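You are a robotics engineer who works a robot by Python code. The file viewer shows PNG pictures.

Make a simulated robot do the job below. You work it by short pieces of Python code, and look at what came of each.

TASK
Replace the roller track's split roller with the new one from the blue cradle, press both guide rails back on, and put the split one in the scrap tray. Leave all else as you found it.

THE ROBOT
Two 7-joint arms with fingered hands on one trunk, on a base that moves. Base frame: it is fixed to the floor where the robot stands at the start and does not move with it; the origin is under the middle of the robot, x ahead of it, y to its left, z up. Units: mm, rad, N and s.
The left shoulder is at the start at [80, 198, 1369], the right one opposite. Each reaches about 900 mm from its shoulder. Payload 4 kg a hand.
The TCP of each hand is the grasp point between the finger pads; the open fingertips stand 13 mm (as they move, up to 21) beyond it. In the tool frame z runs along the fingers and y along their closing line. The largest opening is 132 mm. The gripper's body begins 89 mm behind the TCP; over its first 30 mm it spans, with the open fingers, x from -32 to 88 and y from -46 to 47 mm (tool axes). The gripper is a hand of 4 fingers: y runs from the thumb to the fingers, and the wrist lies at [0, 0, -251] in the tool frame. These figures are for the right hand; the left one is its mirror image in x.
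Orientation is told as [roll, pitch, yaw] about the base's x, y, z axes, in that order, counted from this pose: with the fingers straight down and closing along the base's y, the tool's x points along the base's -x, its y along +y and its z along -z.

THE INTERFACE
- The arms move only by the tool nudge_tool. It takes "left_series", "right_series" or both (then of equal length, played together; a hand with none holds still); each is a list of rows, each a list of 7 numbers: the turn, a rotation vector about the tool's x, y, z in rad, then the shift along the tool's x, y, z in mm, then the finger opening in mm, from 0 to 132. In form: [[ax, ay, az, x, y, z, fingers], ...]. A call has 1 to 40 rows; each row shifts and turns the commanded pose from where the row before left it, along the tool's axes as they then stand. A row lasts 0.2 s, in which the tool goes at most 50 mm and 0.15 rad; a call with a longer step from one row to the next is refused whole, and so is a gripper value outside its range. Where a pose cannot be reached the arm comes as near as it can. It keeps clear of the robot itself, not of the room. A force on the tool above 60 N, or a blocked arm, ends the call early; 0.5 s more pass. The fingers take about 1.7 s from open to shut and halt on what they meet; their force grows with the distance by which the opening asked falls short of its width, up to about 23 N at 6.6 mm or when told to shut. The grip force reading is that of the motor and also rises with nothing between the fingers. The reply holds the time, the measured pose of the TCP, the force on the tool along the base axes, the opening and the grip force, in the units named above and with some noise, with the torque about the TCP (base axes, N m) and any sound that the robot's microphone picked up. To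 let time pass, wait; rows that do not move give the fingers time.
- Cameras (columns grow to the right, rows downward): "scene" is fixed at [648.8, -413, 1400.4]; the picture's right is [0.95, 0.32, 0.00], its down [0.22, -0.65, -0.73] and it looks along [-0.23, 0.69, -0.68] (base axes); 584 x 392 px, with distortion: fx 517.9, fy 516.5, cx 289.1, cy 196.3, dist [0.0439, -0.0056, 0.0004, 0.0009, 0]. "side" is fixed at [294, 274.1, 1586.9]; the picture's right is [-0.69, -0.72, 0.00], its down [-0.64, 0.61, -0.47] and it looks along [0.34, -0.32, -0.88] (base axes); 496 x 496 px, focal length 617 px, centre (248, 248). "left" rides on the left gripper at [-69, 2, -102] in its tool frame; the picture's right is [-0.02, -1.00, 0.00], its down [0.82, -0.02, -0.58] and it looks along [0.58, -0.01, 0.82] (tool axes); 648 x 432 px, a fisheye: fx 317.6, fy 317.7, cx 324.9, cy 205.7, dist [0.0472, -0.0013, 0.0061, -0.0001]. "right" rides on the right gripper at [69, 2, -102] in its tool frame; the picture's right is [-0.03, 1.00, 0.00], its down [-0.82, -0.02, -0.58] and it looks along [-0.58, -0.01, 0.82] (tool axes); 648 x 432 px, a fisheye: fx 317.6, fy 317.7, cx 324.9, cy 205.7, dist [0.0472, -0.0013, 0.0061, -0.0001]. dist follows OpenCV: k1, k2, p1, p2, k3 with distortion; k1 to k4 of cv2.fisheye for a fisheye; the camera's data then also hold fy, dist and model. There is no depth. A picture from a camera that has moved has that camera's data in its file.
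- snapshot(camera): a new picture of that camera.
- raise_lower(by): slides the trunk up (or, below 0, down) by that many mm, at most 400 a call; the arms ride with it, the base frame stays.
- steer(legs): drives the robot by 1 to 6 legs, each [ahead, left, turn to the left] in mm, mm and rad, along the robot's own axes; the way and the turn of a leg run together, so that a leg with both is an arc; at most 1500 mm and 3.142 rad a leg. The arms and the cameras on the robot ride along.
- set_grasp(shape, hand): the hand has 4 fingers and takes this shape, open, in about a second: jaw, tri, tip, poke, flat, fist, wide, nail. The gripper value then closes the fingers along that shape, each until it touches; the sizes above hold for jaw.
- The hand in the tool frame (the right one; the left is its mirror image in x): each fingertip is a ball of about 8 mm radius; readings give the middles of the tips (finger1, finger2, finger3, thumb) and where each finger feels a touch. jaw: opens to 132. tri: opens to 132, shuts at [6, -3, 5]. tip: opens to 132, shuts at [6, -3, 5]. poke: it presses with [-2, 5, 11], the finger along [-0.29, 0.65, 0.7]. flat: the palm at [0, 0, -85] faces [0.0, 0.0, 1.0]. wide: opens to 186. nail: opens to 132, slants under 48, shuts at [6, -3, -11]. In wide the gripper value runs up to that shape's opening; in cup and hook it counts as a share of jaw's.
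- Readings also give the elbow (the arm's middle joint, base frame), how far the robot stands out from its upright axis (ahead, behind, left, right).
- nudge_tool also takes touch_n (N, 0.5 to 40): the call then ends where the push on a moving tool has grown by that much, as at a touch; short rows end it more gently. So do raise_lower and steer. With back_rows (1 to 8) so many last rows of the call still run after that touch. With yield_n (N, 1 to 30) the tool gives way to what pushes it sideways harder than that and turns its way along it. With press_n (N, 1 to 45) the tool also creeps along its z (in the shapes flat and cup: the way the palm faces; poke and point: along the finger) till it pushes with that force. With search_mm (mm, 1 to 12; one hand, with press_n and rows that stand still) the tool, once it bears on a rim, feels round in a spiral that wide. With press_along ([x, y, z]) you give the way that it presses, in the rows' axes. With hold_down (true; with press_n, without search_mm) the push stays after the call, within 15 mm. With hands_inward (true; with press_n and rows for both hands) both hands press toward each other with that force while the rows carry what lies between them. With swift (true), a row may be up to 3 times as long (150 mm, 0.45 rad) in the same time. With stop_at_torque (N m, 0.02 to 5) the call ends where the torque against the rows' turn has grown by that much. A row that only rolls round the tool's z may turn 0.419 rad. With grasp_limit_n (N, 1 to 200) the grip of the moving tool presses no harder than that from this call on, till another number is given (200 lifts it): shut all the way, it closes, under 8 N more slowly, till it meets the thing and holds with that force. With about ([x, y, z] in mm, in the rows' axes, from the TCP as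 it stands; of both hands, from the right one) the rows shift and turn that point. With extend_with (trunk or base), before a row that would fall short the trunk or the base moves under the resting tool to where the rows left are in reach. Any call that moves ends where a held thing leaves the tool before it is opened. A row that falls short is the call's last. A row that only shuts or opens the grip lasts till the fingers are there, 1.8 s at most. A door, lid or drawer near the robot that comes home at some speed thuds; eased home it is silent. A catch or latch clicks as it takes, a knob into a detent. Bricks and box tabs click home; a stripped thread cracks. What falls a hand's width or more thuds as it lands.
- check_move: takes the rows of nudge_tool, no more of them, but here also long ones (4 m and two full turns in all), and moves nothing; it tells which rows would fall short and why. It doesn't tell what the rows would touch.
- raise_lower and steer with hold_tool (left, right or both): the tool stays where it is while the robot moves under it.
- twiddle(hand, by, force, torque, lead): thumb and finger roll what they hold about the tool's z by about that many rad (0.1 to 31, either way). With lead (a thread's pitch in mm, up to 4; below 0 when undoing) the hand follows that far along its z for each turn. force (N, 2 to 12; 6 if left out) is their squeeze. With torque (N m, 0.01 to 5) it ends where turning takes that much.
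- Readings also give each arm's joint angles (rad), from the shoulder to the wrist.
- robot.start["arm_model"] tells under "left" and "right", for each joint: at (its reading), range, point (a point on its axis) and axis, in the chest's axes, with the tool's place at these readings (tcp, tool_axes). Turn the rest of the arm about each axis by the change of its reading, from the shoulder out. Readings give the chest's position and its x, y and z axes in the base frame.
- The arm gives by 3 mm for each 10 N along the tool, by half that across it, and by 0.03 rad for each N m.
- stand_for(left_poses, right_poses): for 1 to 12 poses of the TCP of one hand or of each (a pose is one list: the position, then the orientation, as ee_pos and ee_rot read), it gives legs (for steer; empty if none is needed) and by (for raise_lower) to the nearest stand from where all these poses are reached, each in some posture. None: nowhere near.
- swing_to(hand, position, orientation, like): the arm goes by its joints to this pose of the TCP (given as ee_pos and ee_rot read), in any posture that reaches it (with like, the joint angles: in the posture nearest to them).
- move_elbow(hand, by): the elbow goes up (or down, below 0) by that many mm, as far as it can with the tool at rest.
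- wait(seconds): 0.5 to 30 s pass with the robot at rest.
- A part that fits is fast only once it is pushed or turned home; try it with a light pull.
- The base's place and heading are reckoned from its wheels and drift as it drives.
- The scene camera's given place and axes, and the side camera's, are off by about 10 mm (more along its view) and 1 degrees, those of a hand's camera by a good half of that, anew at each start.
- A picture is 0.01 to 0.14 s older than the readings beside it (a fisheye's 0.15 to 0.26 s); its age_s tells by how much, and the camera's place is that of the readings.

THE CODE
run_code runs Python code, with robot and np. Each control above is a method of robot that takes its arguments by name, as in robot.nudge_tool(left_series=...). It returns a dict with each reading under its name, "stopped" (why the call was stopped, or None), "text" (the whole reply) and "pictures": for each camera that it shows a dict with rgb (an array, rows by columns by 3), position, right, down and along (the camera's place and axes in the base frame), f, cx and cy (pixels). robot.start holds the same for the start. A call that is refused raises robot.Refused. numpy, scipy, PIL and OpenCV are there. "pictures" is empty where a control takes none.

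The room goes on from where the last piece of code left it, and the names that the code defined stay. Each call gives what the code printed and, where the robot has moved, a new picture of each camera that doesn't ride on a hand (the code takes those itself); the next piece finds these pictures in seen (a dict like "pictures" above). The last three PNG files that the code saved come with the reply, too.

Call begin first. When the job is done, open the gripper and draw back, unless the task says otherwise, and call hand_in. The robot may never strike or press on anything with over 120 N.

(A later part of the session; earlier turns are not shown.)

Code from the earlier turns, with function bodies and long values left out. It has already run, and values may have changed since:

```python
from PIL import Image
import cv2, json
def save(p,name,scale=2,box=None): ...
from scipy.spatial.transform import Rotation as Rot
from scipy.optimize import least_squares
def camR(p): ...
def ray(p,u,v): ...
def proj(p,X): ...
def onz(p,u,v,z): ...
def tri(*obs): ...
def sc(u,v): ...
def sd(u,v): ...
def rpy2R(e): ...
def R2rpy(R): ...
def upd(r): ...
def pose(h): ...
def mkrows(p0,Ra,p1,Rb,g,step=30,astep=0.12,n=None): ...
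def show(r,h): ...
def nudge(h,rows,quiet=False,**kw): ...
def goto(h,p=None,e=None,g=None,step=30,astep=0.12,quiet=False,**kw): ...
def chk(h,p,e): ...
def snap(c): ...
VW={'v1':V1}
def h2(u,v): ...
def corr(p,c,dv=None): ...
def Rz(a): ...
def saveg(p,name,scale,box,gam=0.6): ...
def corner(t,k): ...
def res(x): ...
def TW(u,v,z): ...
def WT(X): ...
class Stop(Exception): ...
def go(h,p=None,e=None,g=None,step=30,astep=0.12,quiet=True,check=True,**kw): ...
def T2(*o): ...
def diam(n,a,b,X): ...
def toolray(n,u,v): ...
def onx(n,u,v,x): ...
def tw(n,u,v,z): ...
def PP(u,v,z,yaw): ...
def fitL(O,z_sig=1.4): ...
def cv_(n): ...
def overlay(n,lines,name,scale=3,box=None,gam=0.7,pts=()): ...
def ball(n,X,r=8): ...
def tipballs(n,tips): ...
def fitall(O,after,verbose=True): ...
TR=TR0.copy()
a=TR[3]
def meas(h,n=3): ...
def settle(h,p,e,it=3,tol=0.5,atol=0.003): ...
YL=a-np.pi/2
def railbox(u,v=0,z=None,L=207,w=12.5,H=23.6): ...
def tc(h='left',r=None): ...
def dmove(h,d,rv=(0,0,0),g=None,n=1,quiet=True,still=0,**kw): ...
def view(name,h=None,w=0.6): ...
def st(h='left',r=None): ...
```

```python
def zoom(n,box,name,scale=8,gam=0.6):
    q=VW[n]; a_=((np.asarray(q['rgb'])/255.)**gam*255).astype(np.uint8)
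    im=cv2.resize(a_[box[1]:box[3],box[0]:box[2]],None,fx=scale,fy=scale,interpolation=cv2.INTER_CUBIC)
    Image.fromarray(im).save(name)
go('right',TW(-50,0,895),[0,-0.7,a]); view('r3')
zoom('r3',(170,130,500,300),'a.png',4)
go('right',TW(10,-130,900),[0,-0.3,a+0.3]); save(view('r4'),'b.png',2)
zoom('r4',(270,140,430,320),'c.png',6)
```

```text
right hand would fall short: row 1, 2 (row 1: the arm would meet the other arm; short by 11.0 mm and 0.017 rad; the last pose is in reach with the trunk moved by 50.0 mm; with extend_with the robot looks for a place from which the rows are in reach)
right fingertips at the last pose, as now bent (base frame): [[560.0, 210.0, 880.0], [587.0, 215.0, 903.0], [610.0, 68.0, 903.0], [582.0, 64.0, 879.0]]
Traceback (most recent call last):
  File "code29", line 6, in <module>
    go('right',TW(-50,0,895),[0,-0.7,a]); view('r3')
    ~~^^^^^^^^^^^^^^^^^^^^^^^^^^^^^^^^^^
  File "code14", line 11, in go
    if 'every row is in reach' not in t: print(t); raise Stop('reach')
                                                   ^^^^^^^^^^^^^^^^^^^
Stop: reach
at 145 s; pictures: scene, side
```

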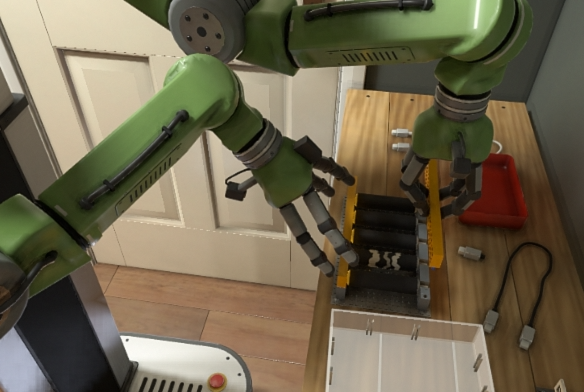

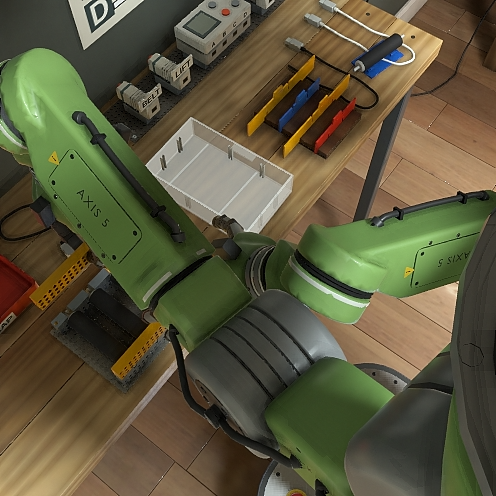

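```python
zoom('r2',(225,220,500,285),'a.png',5)
go('right',TW(-50,-130,900),[0,-0.5,a+0.5])
go('right',TW(20,-150,895),[0,-0.4,a+0.6]); save(view('r4'),'b.png',2)
zoom('r1',(260,145,470,315),'c.png',6)
```

```text
at 148 s; pictures: scene, side, a.png, b.png, c.png
```

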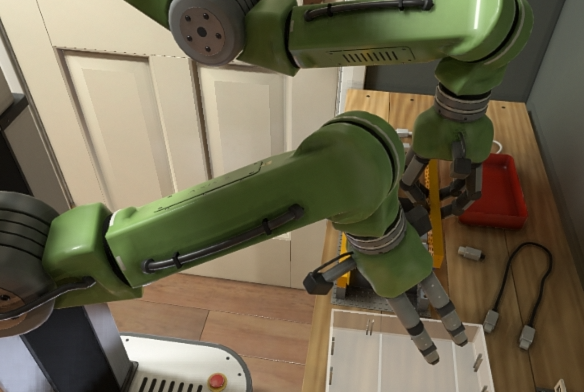

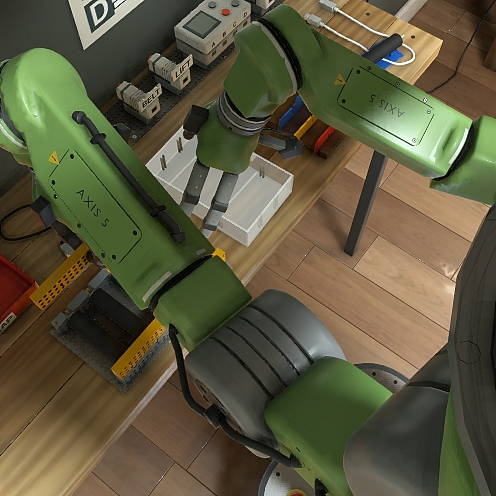

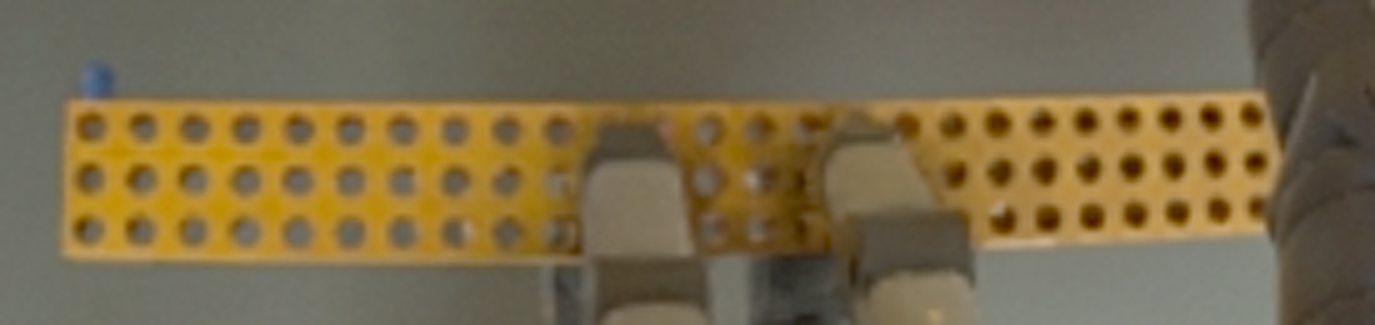

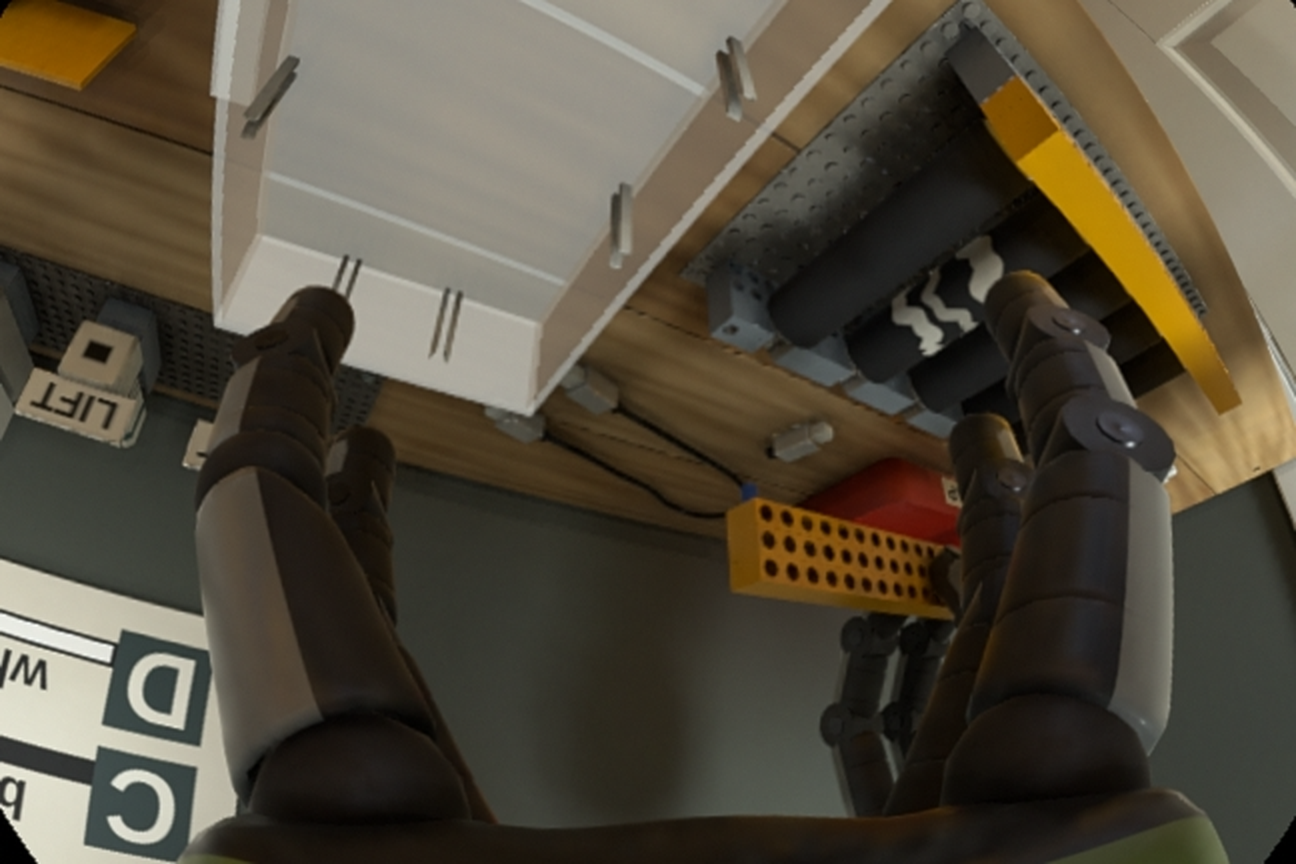

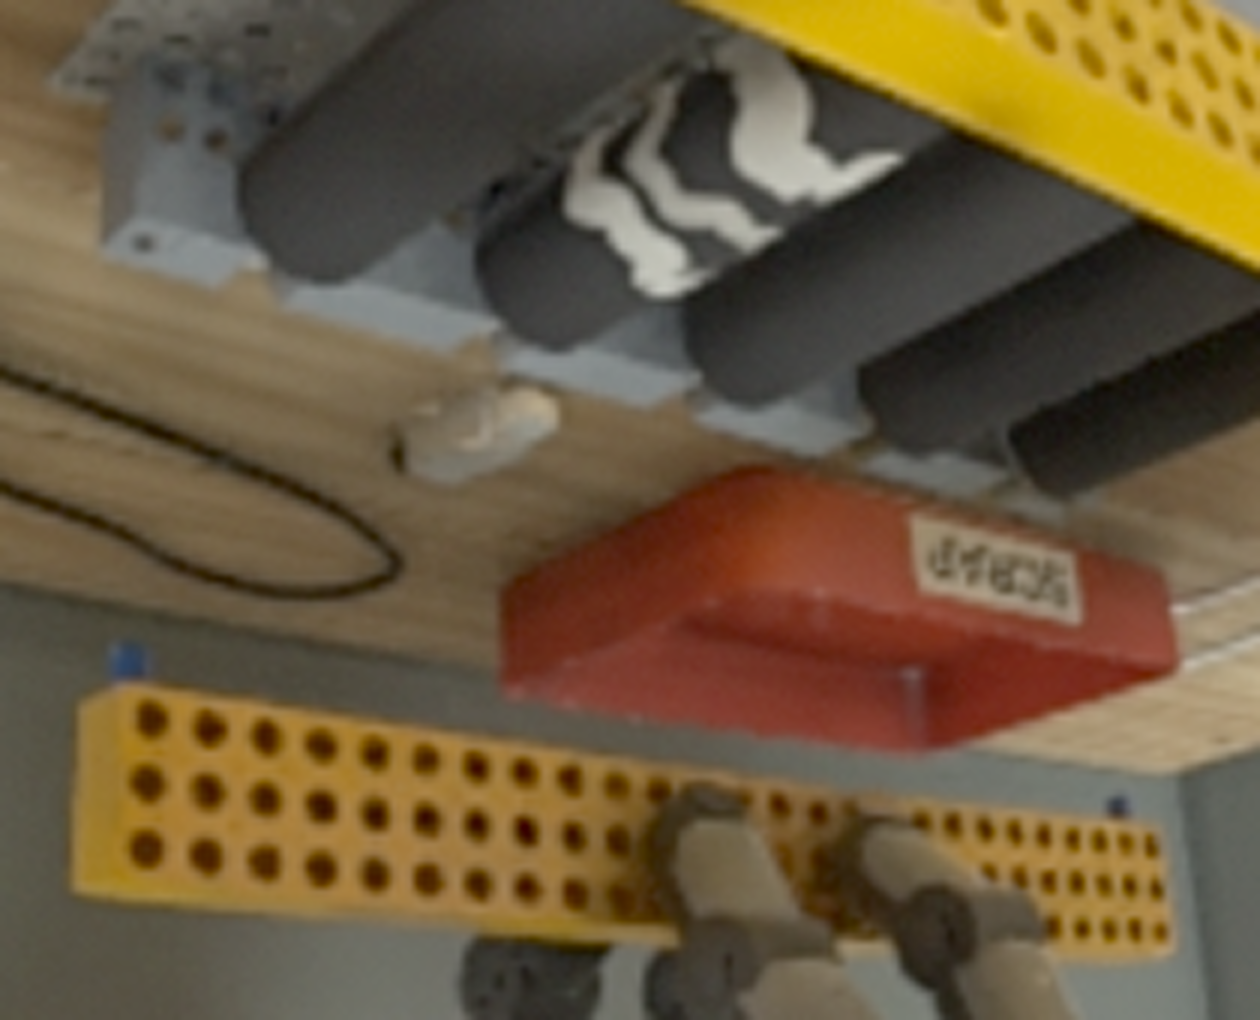

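```python
from scipy.ndimage import map_coordinates, gaussian_filter
DIM=np.array([12.5,207.4,23.8])
def boxpose(x):  # x: centre (u,v,z) and rotvec, track axes
    return TW(*x[:3]),Rz(a)@Rot.from_rotvec(x[3:6]).as_matrix()
def sil(q,c,R,dim,sp=3.0):
    o=R.T@(q['position']-c); pts=[];tans=[];outs=[]
    for ax in range(3):
        i,j=[k for k in range(3) if k!=ax]
        for si in(-1,1):
            for sj in(-1,1):
                fi=si*o[i]>dim[i]/2; fj=sj*o[j]>dim[j]/2
                if fi!=fj:
                    n=max(3,int(dim[ax]/(sp if ax==1 else 1.5)))
                    for t in np.linspace(-dim[ax]/2+2,dim[ax]/2-2,n):
                        p=np.zeros(3);p[ax]=t;p[i]=si*dim[i]/2;p[j]=sj*dim[j]/2
                        e=np.zeros(3);e[ax]=1;w=np.zeros(3);w[i]=si;w[j]=sj
                        pts.append(p);tans.append(e);outs.append(w)
    return np.array(pts),np.array(tans),np.array(outs)
def yel(q):
    f=np.asarray(q['rgb'],float); return gaussian_filter(np.clip(f[...,0]*0.6+f[...,1]*0.4-1.35*f[...,2],0,None),0.5)
def findedges(q,c,R,dim,rng):
    P_,T_,W_=sil(q,c,R,dim); X=c+P_@R.T; uv=proj(q,X); t=proj(q,X+T_@R.T*0.1)-uv; t/=np.linalg.norm(t,axis=1)[:,None]
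    nrm=np.stack([t[:,1],-t[:,0]],1); w=proj(q,X+W_@R.T*0.1)-uv; nrm*=np.sign((nrm*w).sum(1))[:,None]
    Y=yel(q); s=np.arange(-rng-2,rng+2.01,0.25); out=[]
    for k in range(len(uv)):
        if not(6<uv[k,0]<Y.shape[1]-6 and 6<uv[k,1]<Y.shape[0]-6): continue
        pr=map_coordinates(Y,[uv[k,1]+s*nrm[k,1],uv[k,0]+s*nrm[k,0]],order=1)
        g=pr[:-8]-pr[8:]; m=np.argmax(g)
        if m in(0,len(g)-1) or g[m]<18 or pr[m]<45 or g[m]<0.3*pr[m]: continue
        lo,hi=max(0,m-4),min(len(g),m+5); wt=np.clip(g[lo:hi]-0.5*g[m],0,None); sm=(s[4:-4][lo:hi]*wt).sum()/wt.sum()
        out.append((P_[k],uv[k]+sm*nrm[k],nrm[k]))
    return [np.array(z) for z in zip(*out)] if out else None
def fitrail(ns,x0,sig=(5,5,5,.05,.02,.05),rngs=(5,3,2,2),verbose=True,cams=None):
    x=np.array(x0,float); x0=x.copy(); qs=cams or [cv_(n) for n in ns]
    for rng in rngs:
        c,R=boxpose(x); E=[findedges(q,c,R,DIM,rng) for q in qs]
        def res(x):
            c,R=boxpose(x); o=[]
            for q,e in zip(qs,E):
                if e: o+=list(((proj(q,c+e[0]@R.T)-e[1])*e[2]).sum(1)/0.5)
            return np.r_[o,(x-x0)/np.array(sig)]
        s=least_squares(res,x,loss='soft_l1'); x=s.x
    if verbose:
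        sg=np.sqrt(np.diag(np.linalg.inv(s.jac.T@s.jac)))
        print(ns,'x',x[:3].round(2),x[3:].round(4),'sg',sg[:3].round(2),sg[3:].round(4),'n',[0 if not e else len(e[0]) for e in E],'med',np.median(abs(s.fun)).round(2))
    return x
def boxlines(x,dim=None):
    dim=DIM if dim is None else dim
    c,R=boxpose(x); L=[]
    for ax in range(3):
        i,j=[k for k in range(3) if k!=ax]
        for si in(-1,1):
            for sj in(-1,1):
                p=np.zeros((15,3));p[:,ax]=np.linspace(-dim[ax]/2,dim[ax]/2,15);p[:,i]=si*dim[i]/2;p[:,j]=sj*dim[j]/2;L.append(c+p@R.T)
    return L
ZC=TR[2]-11.9
view('l9')
for n in ('r1','r2','r4'): fitrail([n],[-56,0,ZC,0,0,0],sig=(3,3,3,.001,.001,.001))
fitrail(['r1','r2','r4'],[-56,0,ZC,0,0,0])
xf=fitrail(['r1','r2','r4'],[56,0,ZC+63,-0.02,0,0],rngs=(8,5,3,2))
xf=fitrail(['r1','r2','r4','l9'],xf)
overlay('r1',boxlines(xf)+boxlines([-56,0,ZC,0,0,0]),'a.png',4,(250,60,540,320))
overlay('r2',boxlines(xf)+boxlines([-56,0,ZC,0,0,0]),'b.png',3,(190,20,590,290))
st()
```

```text
['r1'] x [-55.11  -2.29 841.2 ] [-0.001  0.     0.001] sg [0.3  0.29 0.35] [0.001 0.001 0.001] n [126] med 0.36
['r2'] x [-56.64  -3.2  842.43] [ 0.    -0.     0.003] sg [0.13 0.1  0.08] [0.001 0.001 0.002] n [169] med 0.56
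['r4'] x [-55.93  -1.62 841.94] [ 0.002 -0.002  0.005] sg [0.05 0.51 0.43] [0.002 0.003 0.001] n [184] med 0.49
['r1', 'r2', 'r4'] x [-56.01  -2.97 842.11] [ 0.001 -0.009  0.005] sg [0.03 0.08 0.04] [0.001 0.003 0.   ] n [124, 169, 184] med 0.44
['r1', 'r2', 'r4'] x [ 55.92  -2.23 905.74] [-0.     0.01   0.002] sg [0.13 0.09 0.04] [0.001 0.007 0.001] n [105, 130, 55] med 0.51
['r1', 'r2', 'r4', 'l9'] x [ 55.79  -2.3  905.68] [-0.001  0.009  0.002] sg [0.07 0.07 0.04] [0.001 0.006 0.001] n [107, 129, 54, 99] med 0.64
l p [ 57.    0.8 912.4] e [ 0.    -0.001 -1.42 ] F [-0.1 -0.1 -0.4] T [-0.   -0.01 -0.01] w 8.7 g 23.5 left_touch: [[-18.0, 4.6, 3.7], [17.7, 5.6, 4.1], [18.3, -7.2, 5.0], [-18.3, -7.6, 4.5]]
at 149 s; pictures: scene, side, a.png, b.png
```

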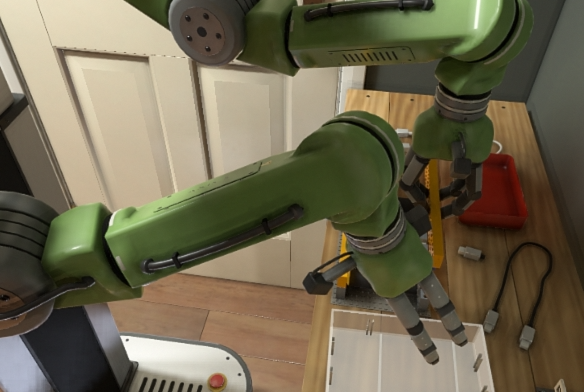

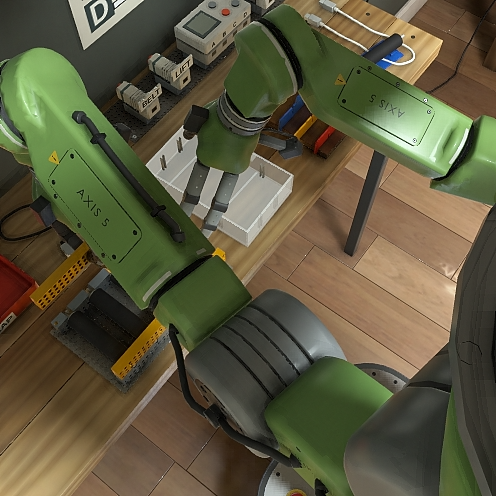

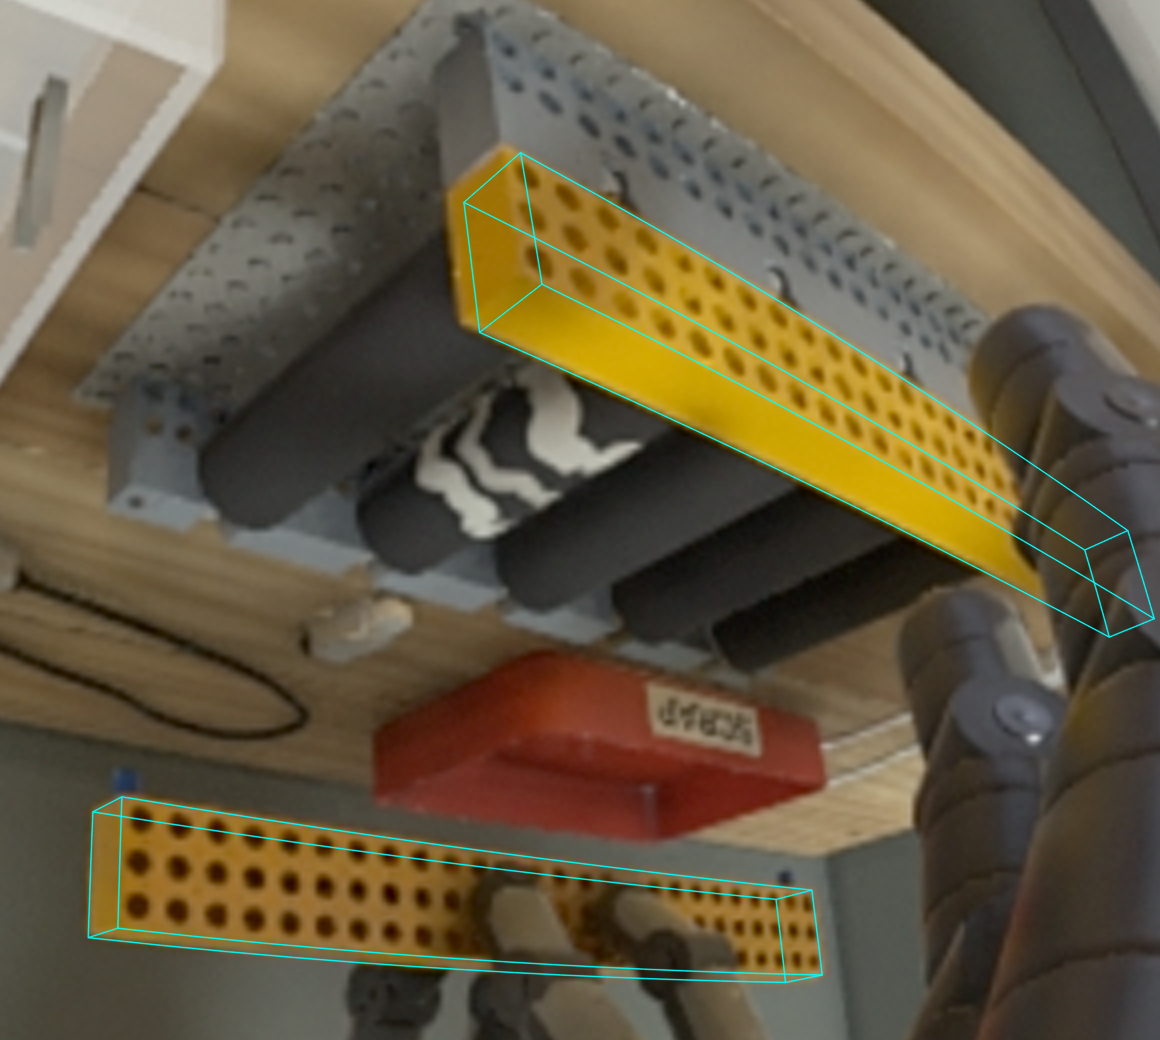

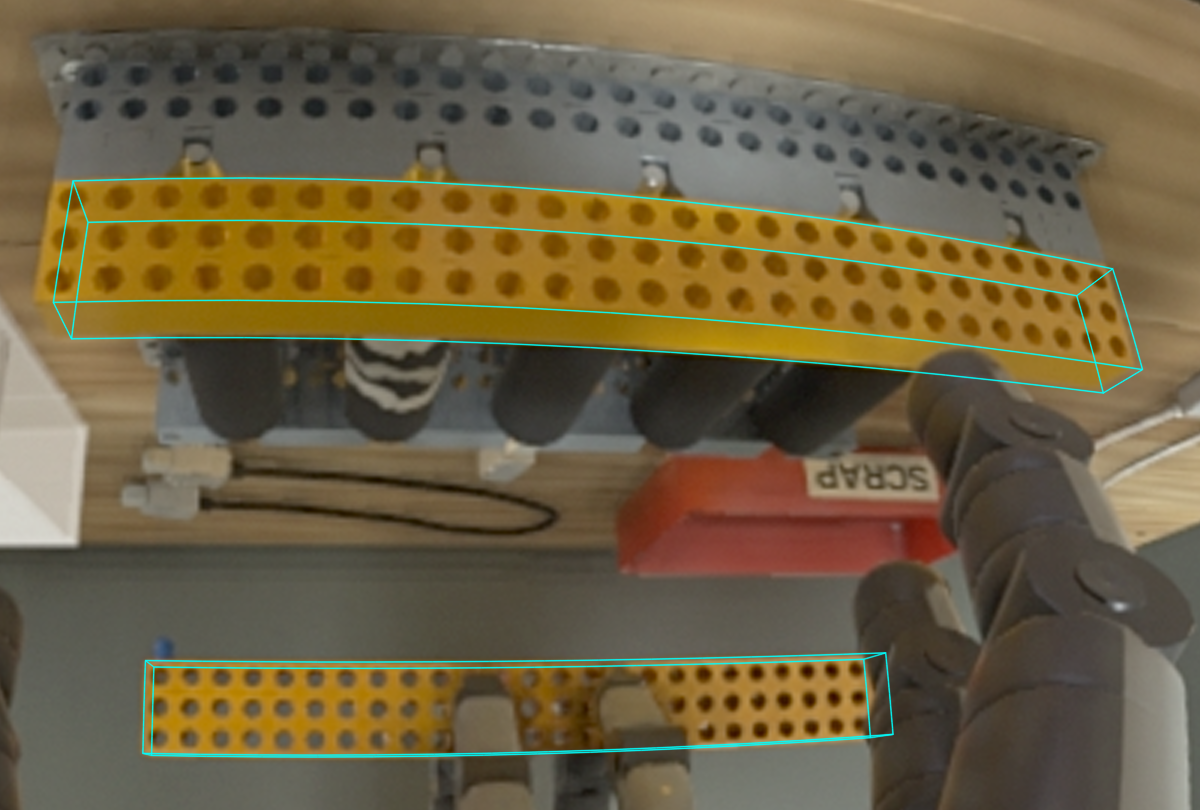

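```python
go('right',TW(30,-280,935),[0,0,a])
go('left',TW(140,60,912),[0,0,YL]); view('l10'); st()
go('left',TW(145,140,900),[0,0,YL]); view('l11'); st()
zoom('l10',(0,0,648,432),'a.png',2,0.7); zoom('l11',(0,0,648,432),'b.png',2,0.7)
```

```text
l p [141.5  59.8 911.8] e [ 0.    -0.001 -1.42 ] F [ 0.  -0.3 -0.4] T [ 0.05  0.01 -0.01] w 8.7 g 23.1 left_touch: [[-17.7, 6.5, 3.3], [18.4, 5.3, 4.2], [18.2, -5.9, 5.0], [-18.5, -7.0, 5.4]]
l p [144.2 141.2 901.8] e [ 0.001 -0.001 -1.42 ] F [-0.4 -0.2 -0.3] T [-0.03  0.   -0.05] w 8.7 g 23.1 left_touch: [[-18.0, 6.0, 4.4], [18.2, 6.4, 4.2], [18.0, -6.9, 5.4], [-18.5, -6.0, 4.5]]
at 155 s; pictures: scene, side, a.png, b.png
```

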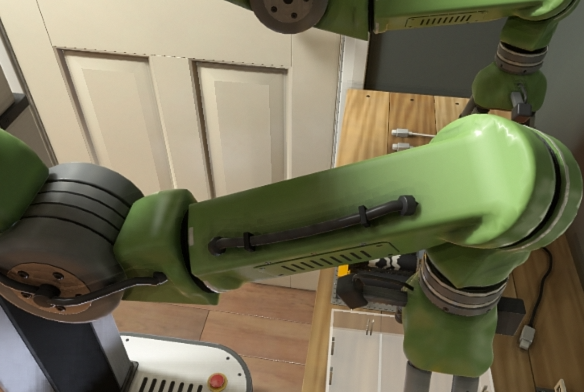

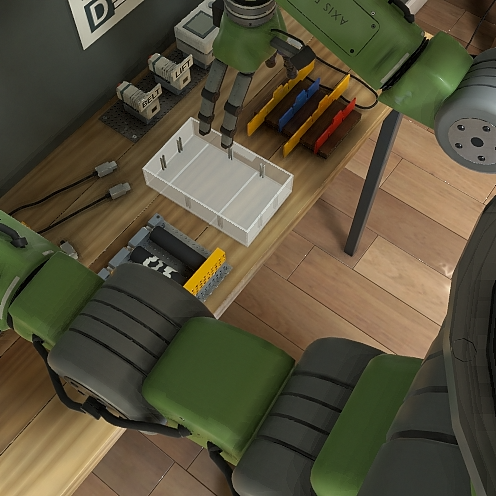

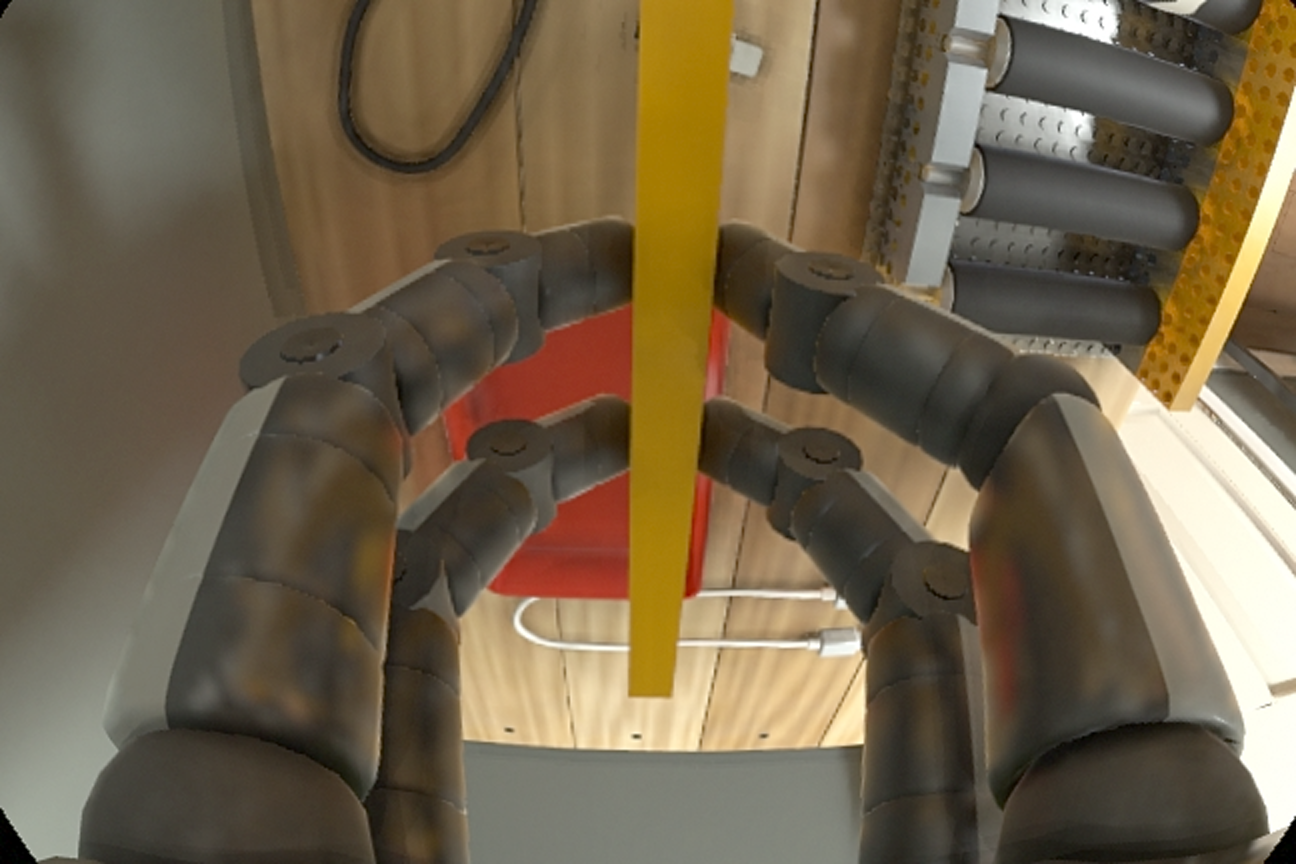

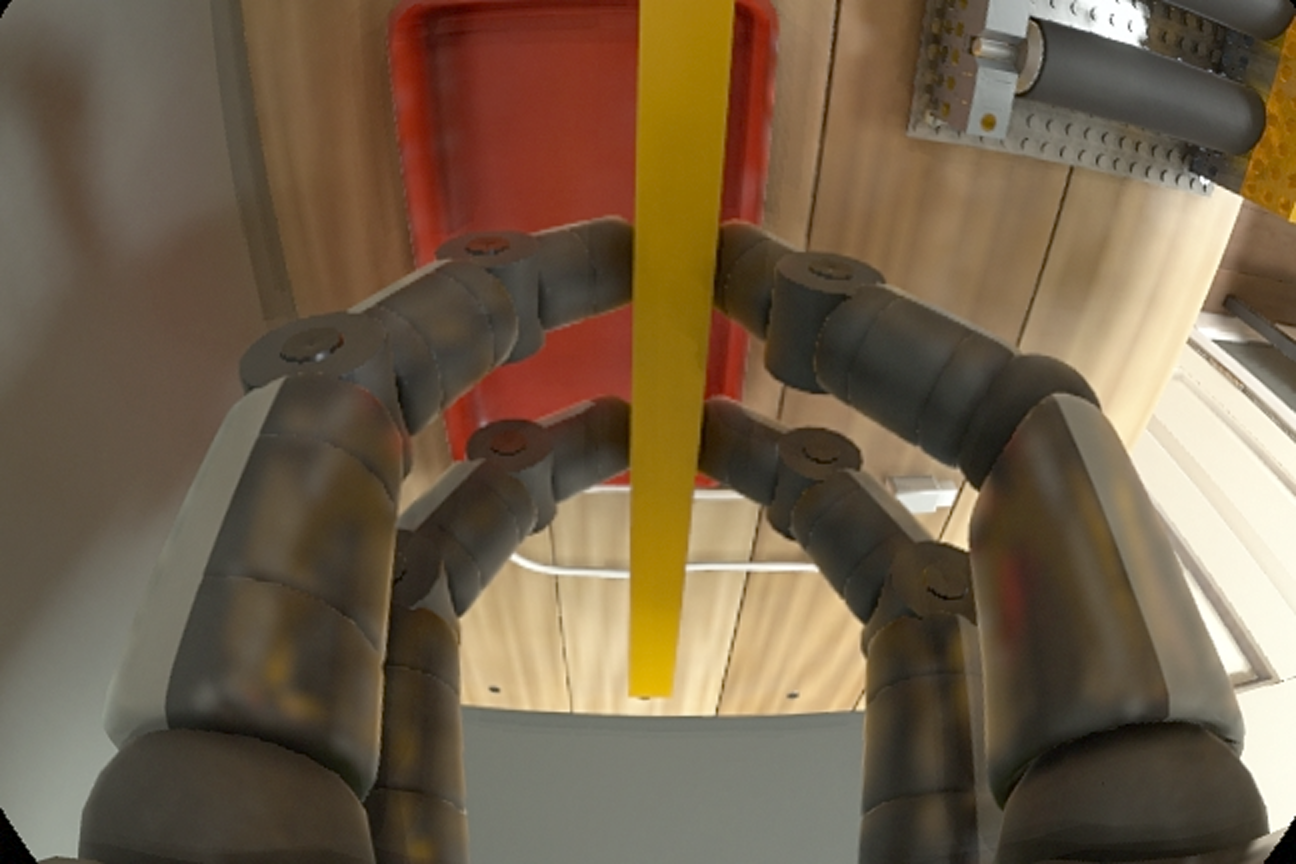

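```python
def tw(n,u,v,z): return WT(onz(cv_(n),*h2(u,v),z)).round(1)
for z in (826,832): print(z,[tw('l11',*p,z) for p in [(392,50),(775,50),(500,0),(710,485)]],[tw('l10',*p,z) for p in [(560,597),(700,590)]],tw('l3',1120,257,z),tw('l1',420,718,z))
print('hole',tw('l11',988,122,830.5))
go('left',TW(152,148,865),[0,0,YL]); st()
r=dmove('left',(0,0,-26),n=26,touch_n=2.0); st()
view('l12'); st()
zoom('l12',(0,0,648,432),'a.png',2,0.7)
```

```text
826 [array([215.2,  86.6, 826. ]), array([115.8,  86.6, 826. ]), array([185.5,  75.5, 826. ]), array([121.1, 231.6, 826. ])] [array([179.1, 234.6, 826. ]), array([115.5, 226.8, 826. ])] [164.1  74.5 826. ] [139.1 233.7 826. ]
832 [array([212.8,  86.3, 832. ]), array([116.9,  86.3, 832. ]), array([184.1,  75.7, 832. ]), array([122. , 226.2, 832. ])] [array([178. , 226.9, 832. ]), array([116.5, 219.3, 832. ])] [158.6  76.3 832. ] [134.8 221.5 832. ]
hole [ 55.2  97.4 830.5]
l p [153.5 147.9 863.6] e [-0.003  0.    -1.429] F [ 0.6 -0.3  0.6] T [ 0.01  0.01 -0.01] w 8.7 g 23.5 left_touch: [[-18.4, 5.5, 3.2], [17.7, 5.8, 4.4], [17.8, -7.1, 4.6], [-18.3, -7.3, 4.8]]
l p [151.1 146.7 847.1] e [ 0.001  0.003 -1.43 ] F [ 0.7 -0.2  1. ] T [-0.05  0.01 -0.02] w 8.8 g 23.3 left_touch: [[-18.4, 6.1, 3.9], [18.0, 6.3, 3.6], [17.5, -6.9, 4.5], [-17.6, -6.8, 5.1]] stopped in row 20 (left hand): the force on the tool changed by as much as was asked; the commanded pose now lies on the row's line, as far along as the tool got
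l p [151.8 145.6 847.8] e [ 0.001  0.003 -1.43 ] F [ 0.1 -0.3  0.5] T [-0.02 -0.03  0.  ] w 8.8 g 22.7 left_touch: [[-18.2, 6.1, 4.0], [18.2, 6.6, 3.6], [18.2, -7.1, 4.9], [-18.4, -7.4, 4.8]]
at 160 s; pictures: scene, side, a.png
```

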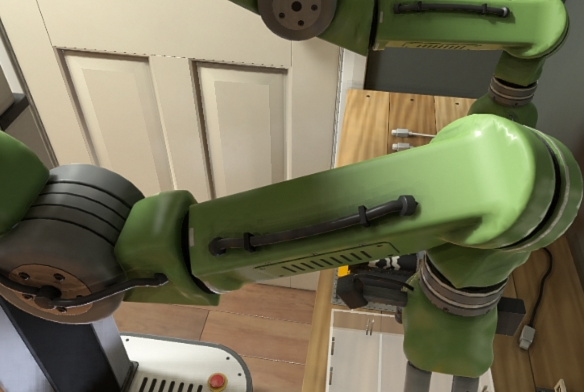

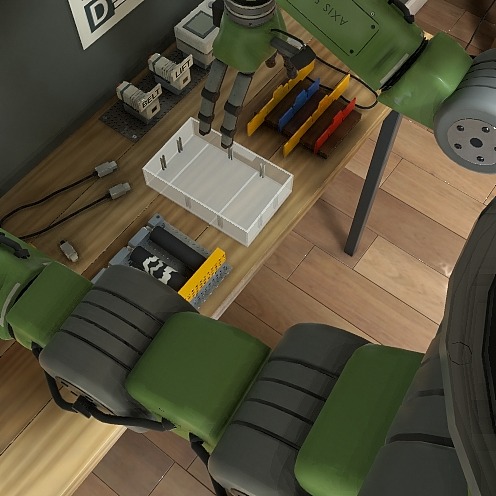

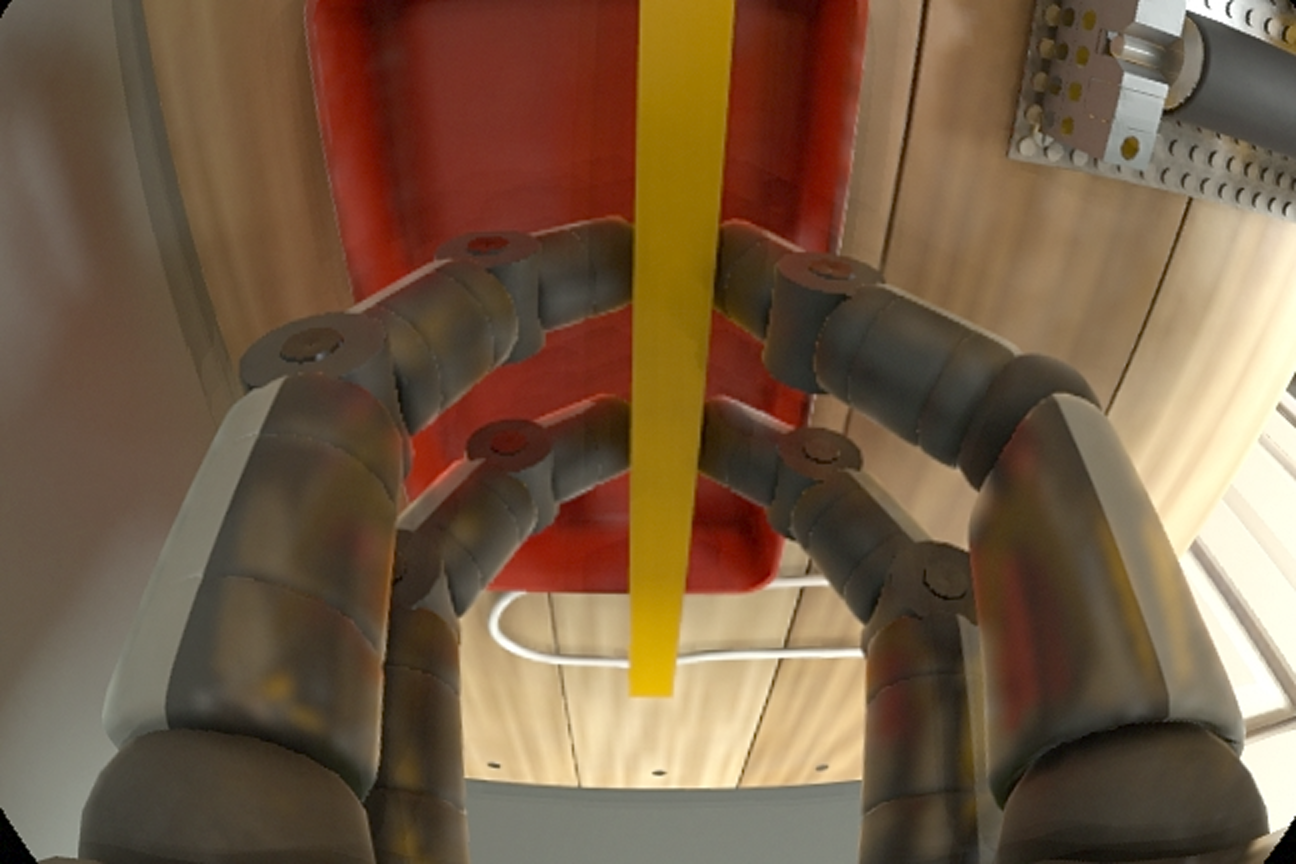

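```python
for g in (9,14,20,32):
    nudge('left',[[0,0,0,0,0,0,g]]*2,quiet=True); st()
PARK=pose('left')
dmove('left',(0,0,40),n=5); view('l13'); st()
xp=fitrail(['l13'],[151.8,146,840.5,0,0,-0.008],sig=(3,3,.3,.002,.002,.03))
overlay('l13',boxlines(xp),'a.png',2)
```

```text
l p [151.  146.4 848.7] e [ 0.001  0.003 -1.43 ] F [-0.2  0.2  1.4] T [ 0.02  0.04 -0.01] w 8.7 g 0.1 left_touch: [[-17.9, 6.1, 5.0], [18.4, 5.0, 5.3], [18.0, -7.3, 6.7], [-17.5, -7.3, 5.2]]
l p [150.5 146.5 847.2] e [ 0.001  0.003 -1.43 ] F [-0.2  0.   1. ] T [-0.01 -0.02 -0.03] w 15.6 g 0.2 left_touch: [[-17.6, 5.6, 4.6], [18.0, 5.2, 4.8], [17.9, -7.5, 4.3], [-18.0, -7.4, 3.5]]
l p [150.6 146.6 847.3] e [ 0.001  0.003 -1.43 ] F [-0.2  0.3  0.2] T [-0.01 -0.03  0.  ] w 20.0 g 0.1
l p [150.6 146.6 847.3] e [ 0.001  0.003 -1.43 ] F [ 0.2 -0.2 -0.1] T [-0.   -0.02  0.01] w 31.8 g 0.1
l p [152.1 146.3 889.2] e [ 0.001  0.003 -1.43 ] F [-0.2 -0.1  0. ] T [0.01 0.03 0.  ] w 31.8 g 0.1
['l13'] x [150.46 146.08 840.48] [-0.    0.   -0.01] sg [0.04 0.45 0.28] [0.002 0.002 0.001] n [88] med 0.27
at 166 s; pictures: scene, side, a.png
```

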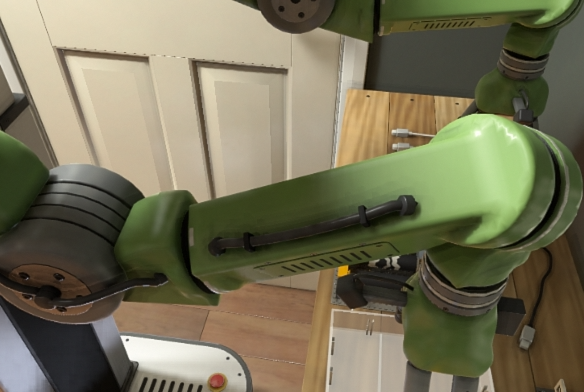

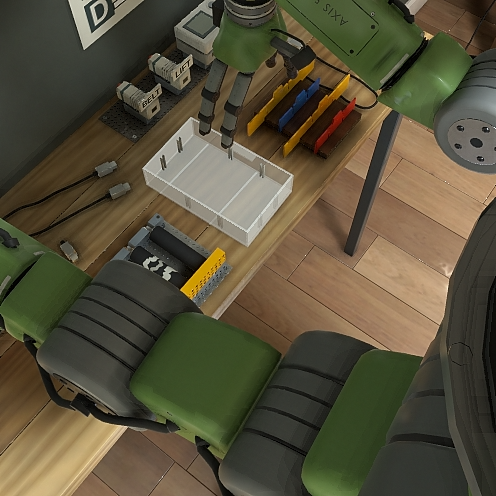

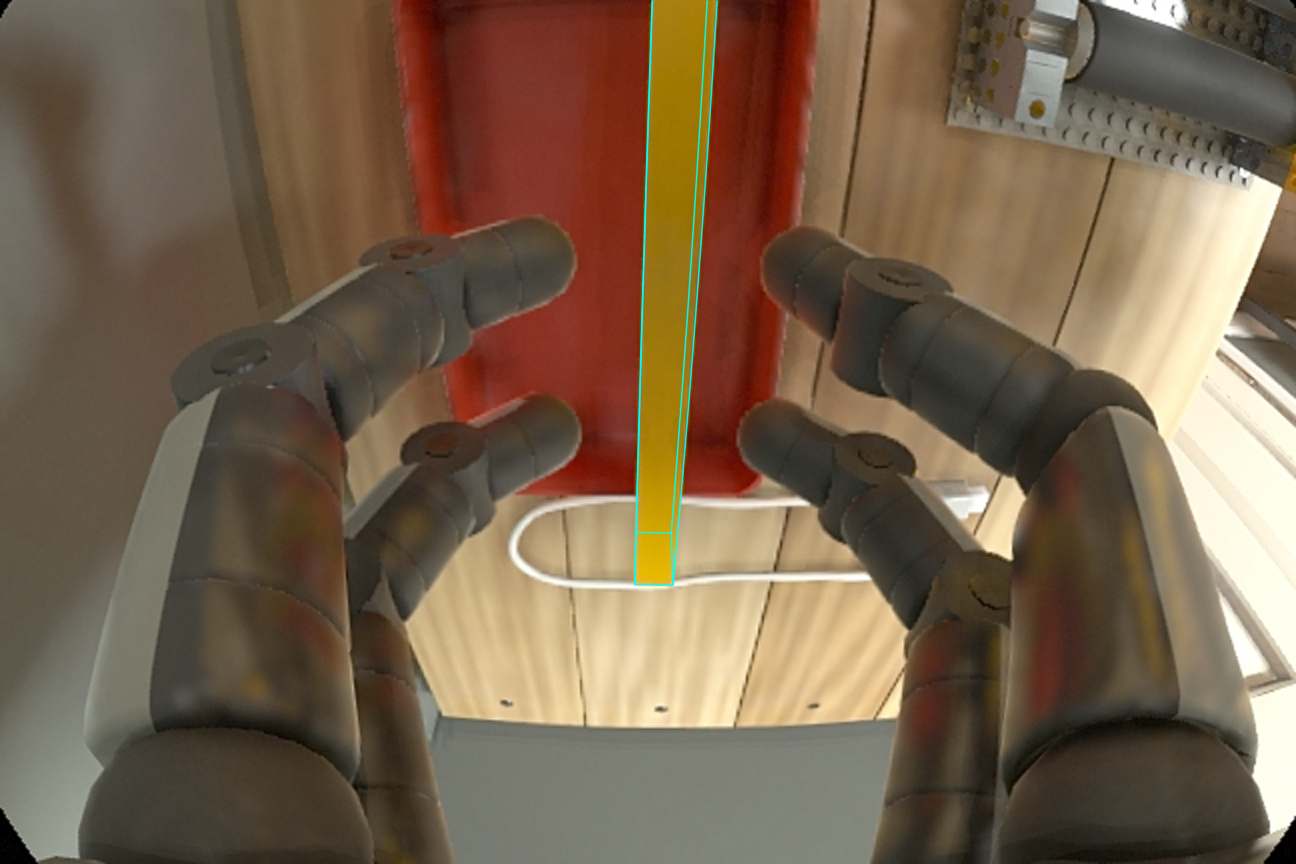

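```python
go('left',TW(56,70,885),[0,0,YL],g=70); view('l14'); st()
go('left',TW(56,-75,875),[0,0,YL]); view('l15'); st()
zoom('l14',(270,120,410,260),'a.png',8,0.8); zoom('l15',(270,30,410,170),'b.png',8,0.8); zoom('l15',(0,0,648,432),'c.png',2,0.8)
```

```text
l p [ 56.   70.4 882.6] e [-0.001  0.002 -1.421] F [-0.1 -0.2 -0.2] T [-0.01 -0.02  0.01] w 69.2 g 0.1
l p [ 55.1 -74.5 874. ] e [-0.001  0.002 -1.421] F [0.1 0.  0.2] T [0.   0.01 0.  ] w 69.2 g 0.0
at 171 s; pictures: scene, side, a.png, b.png, c.png
```

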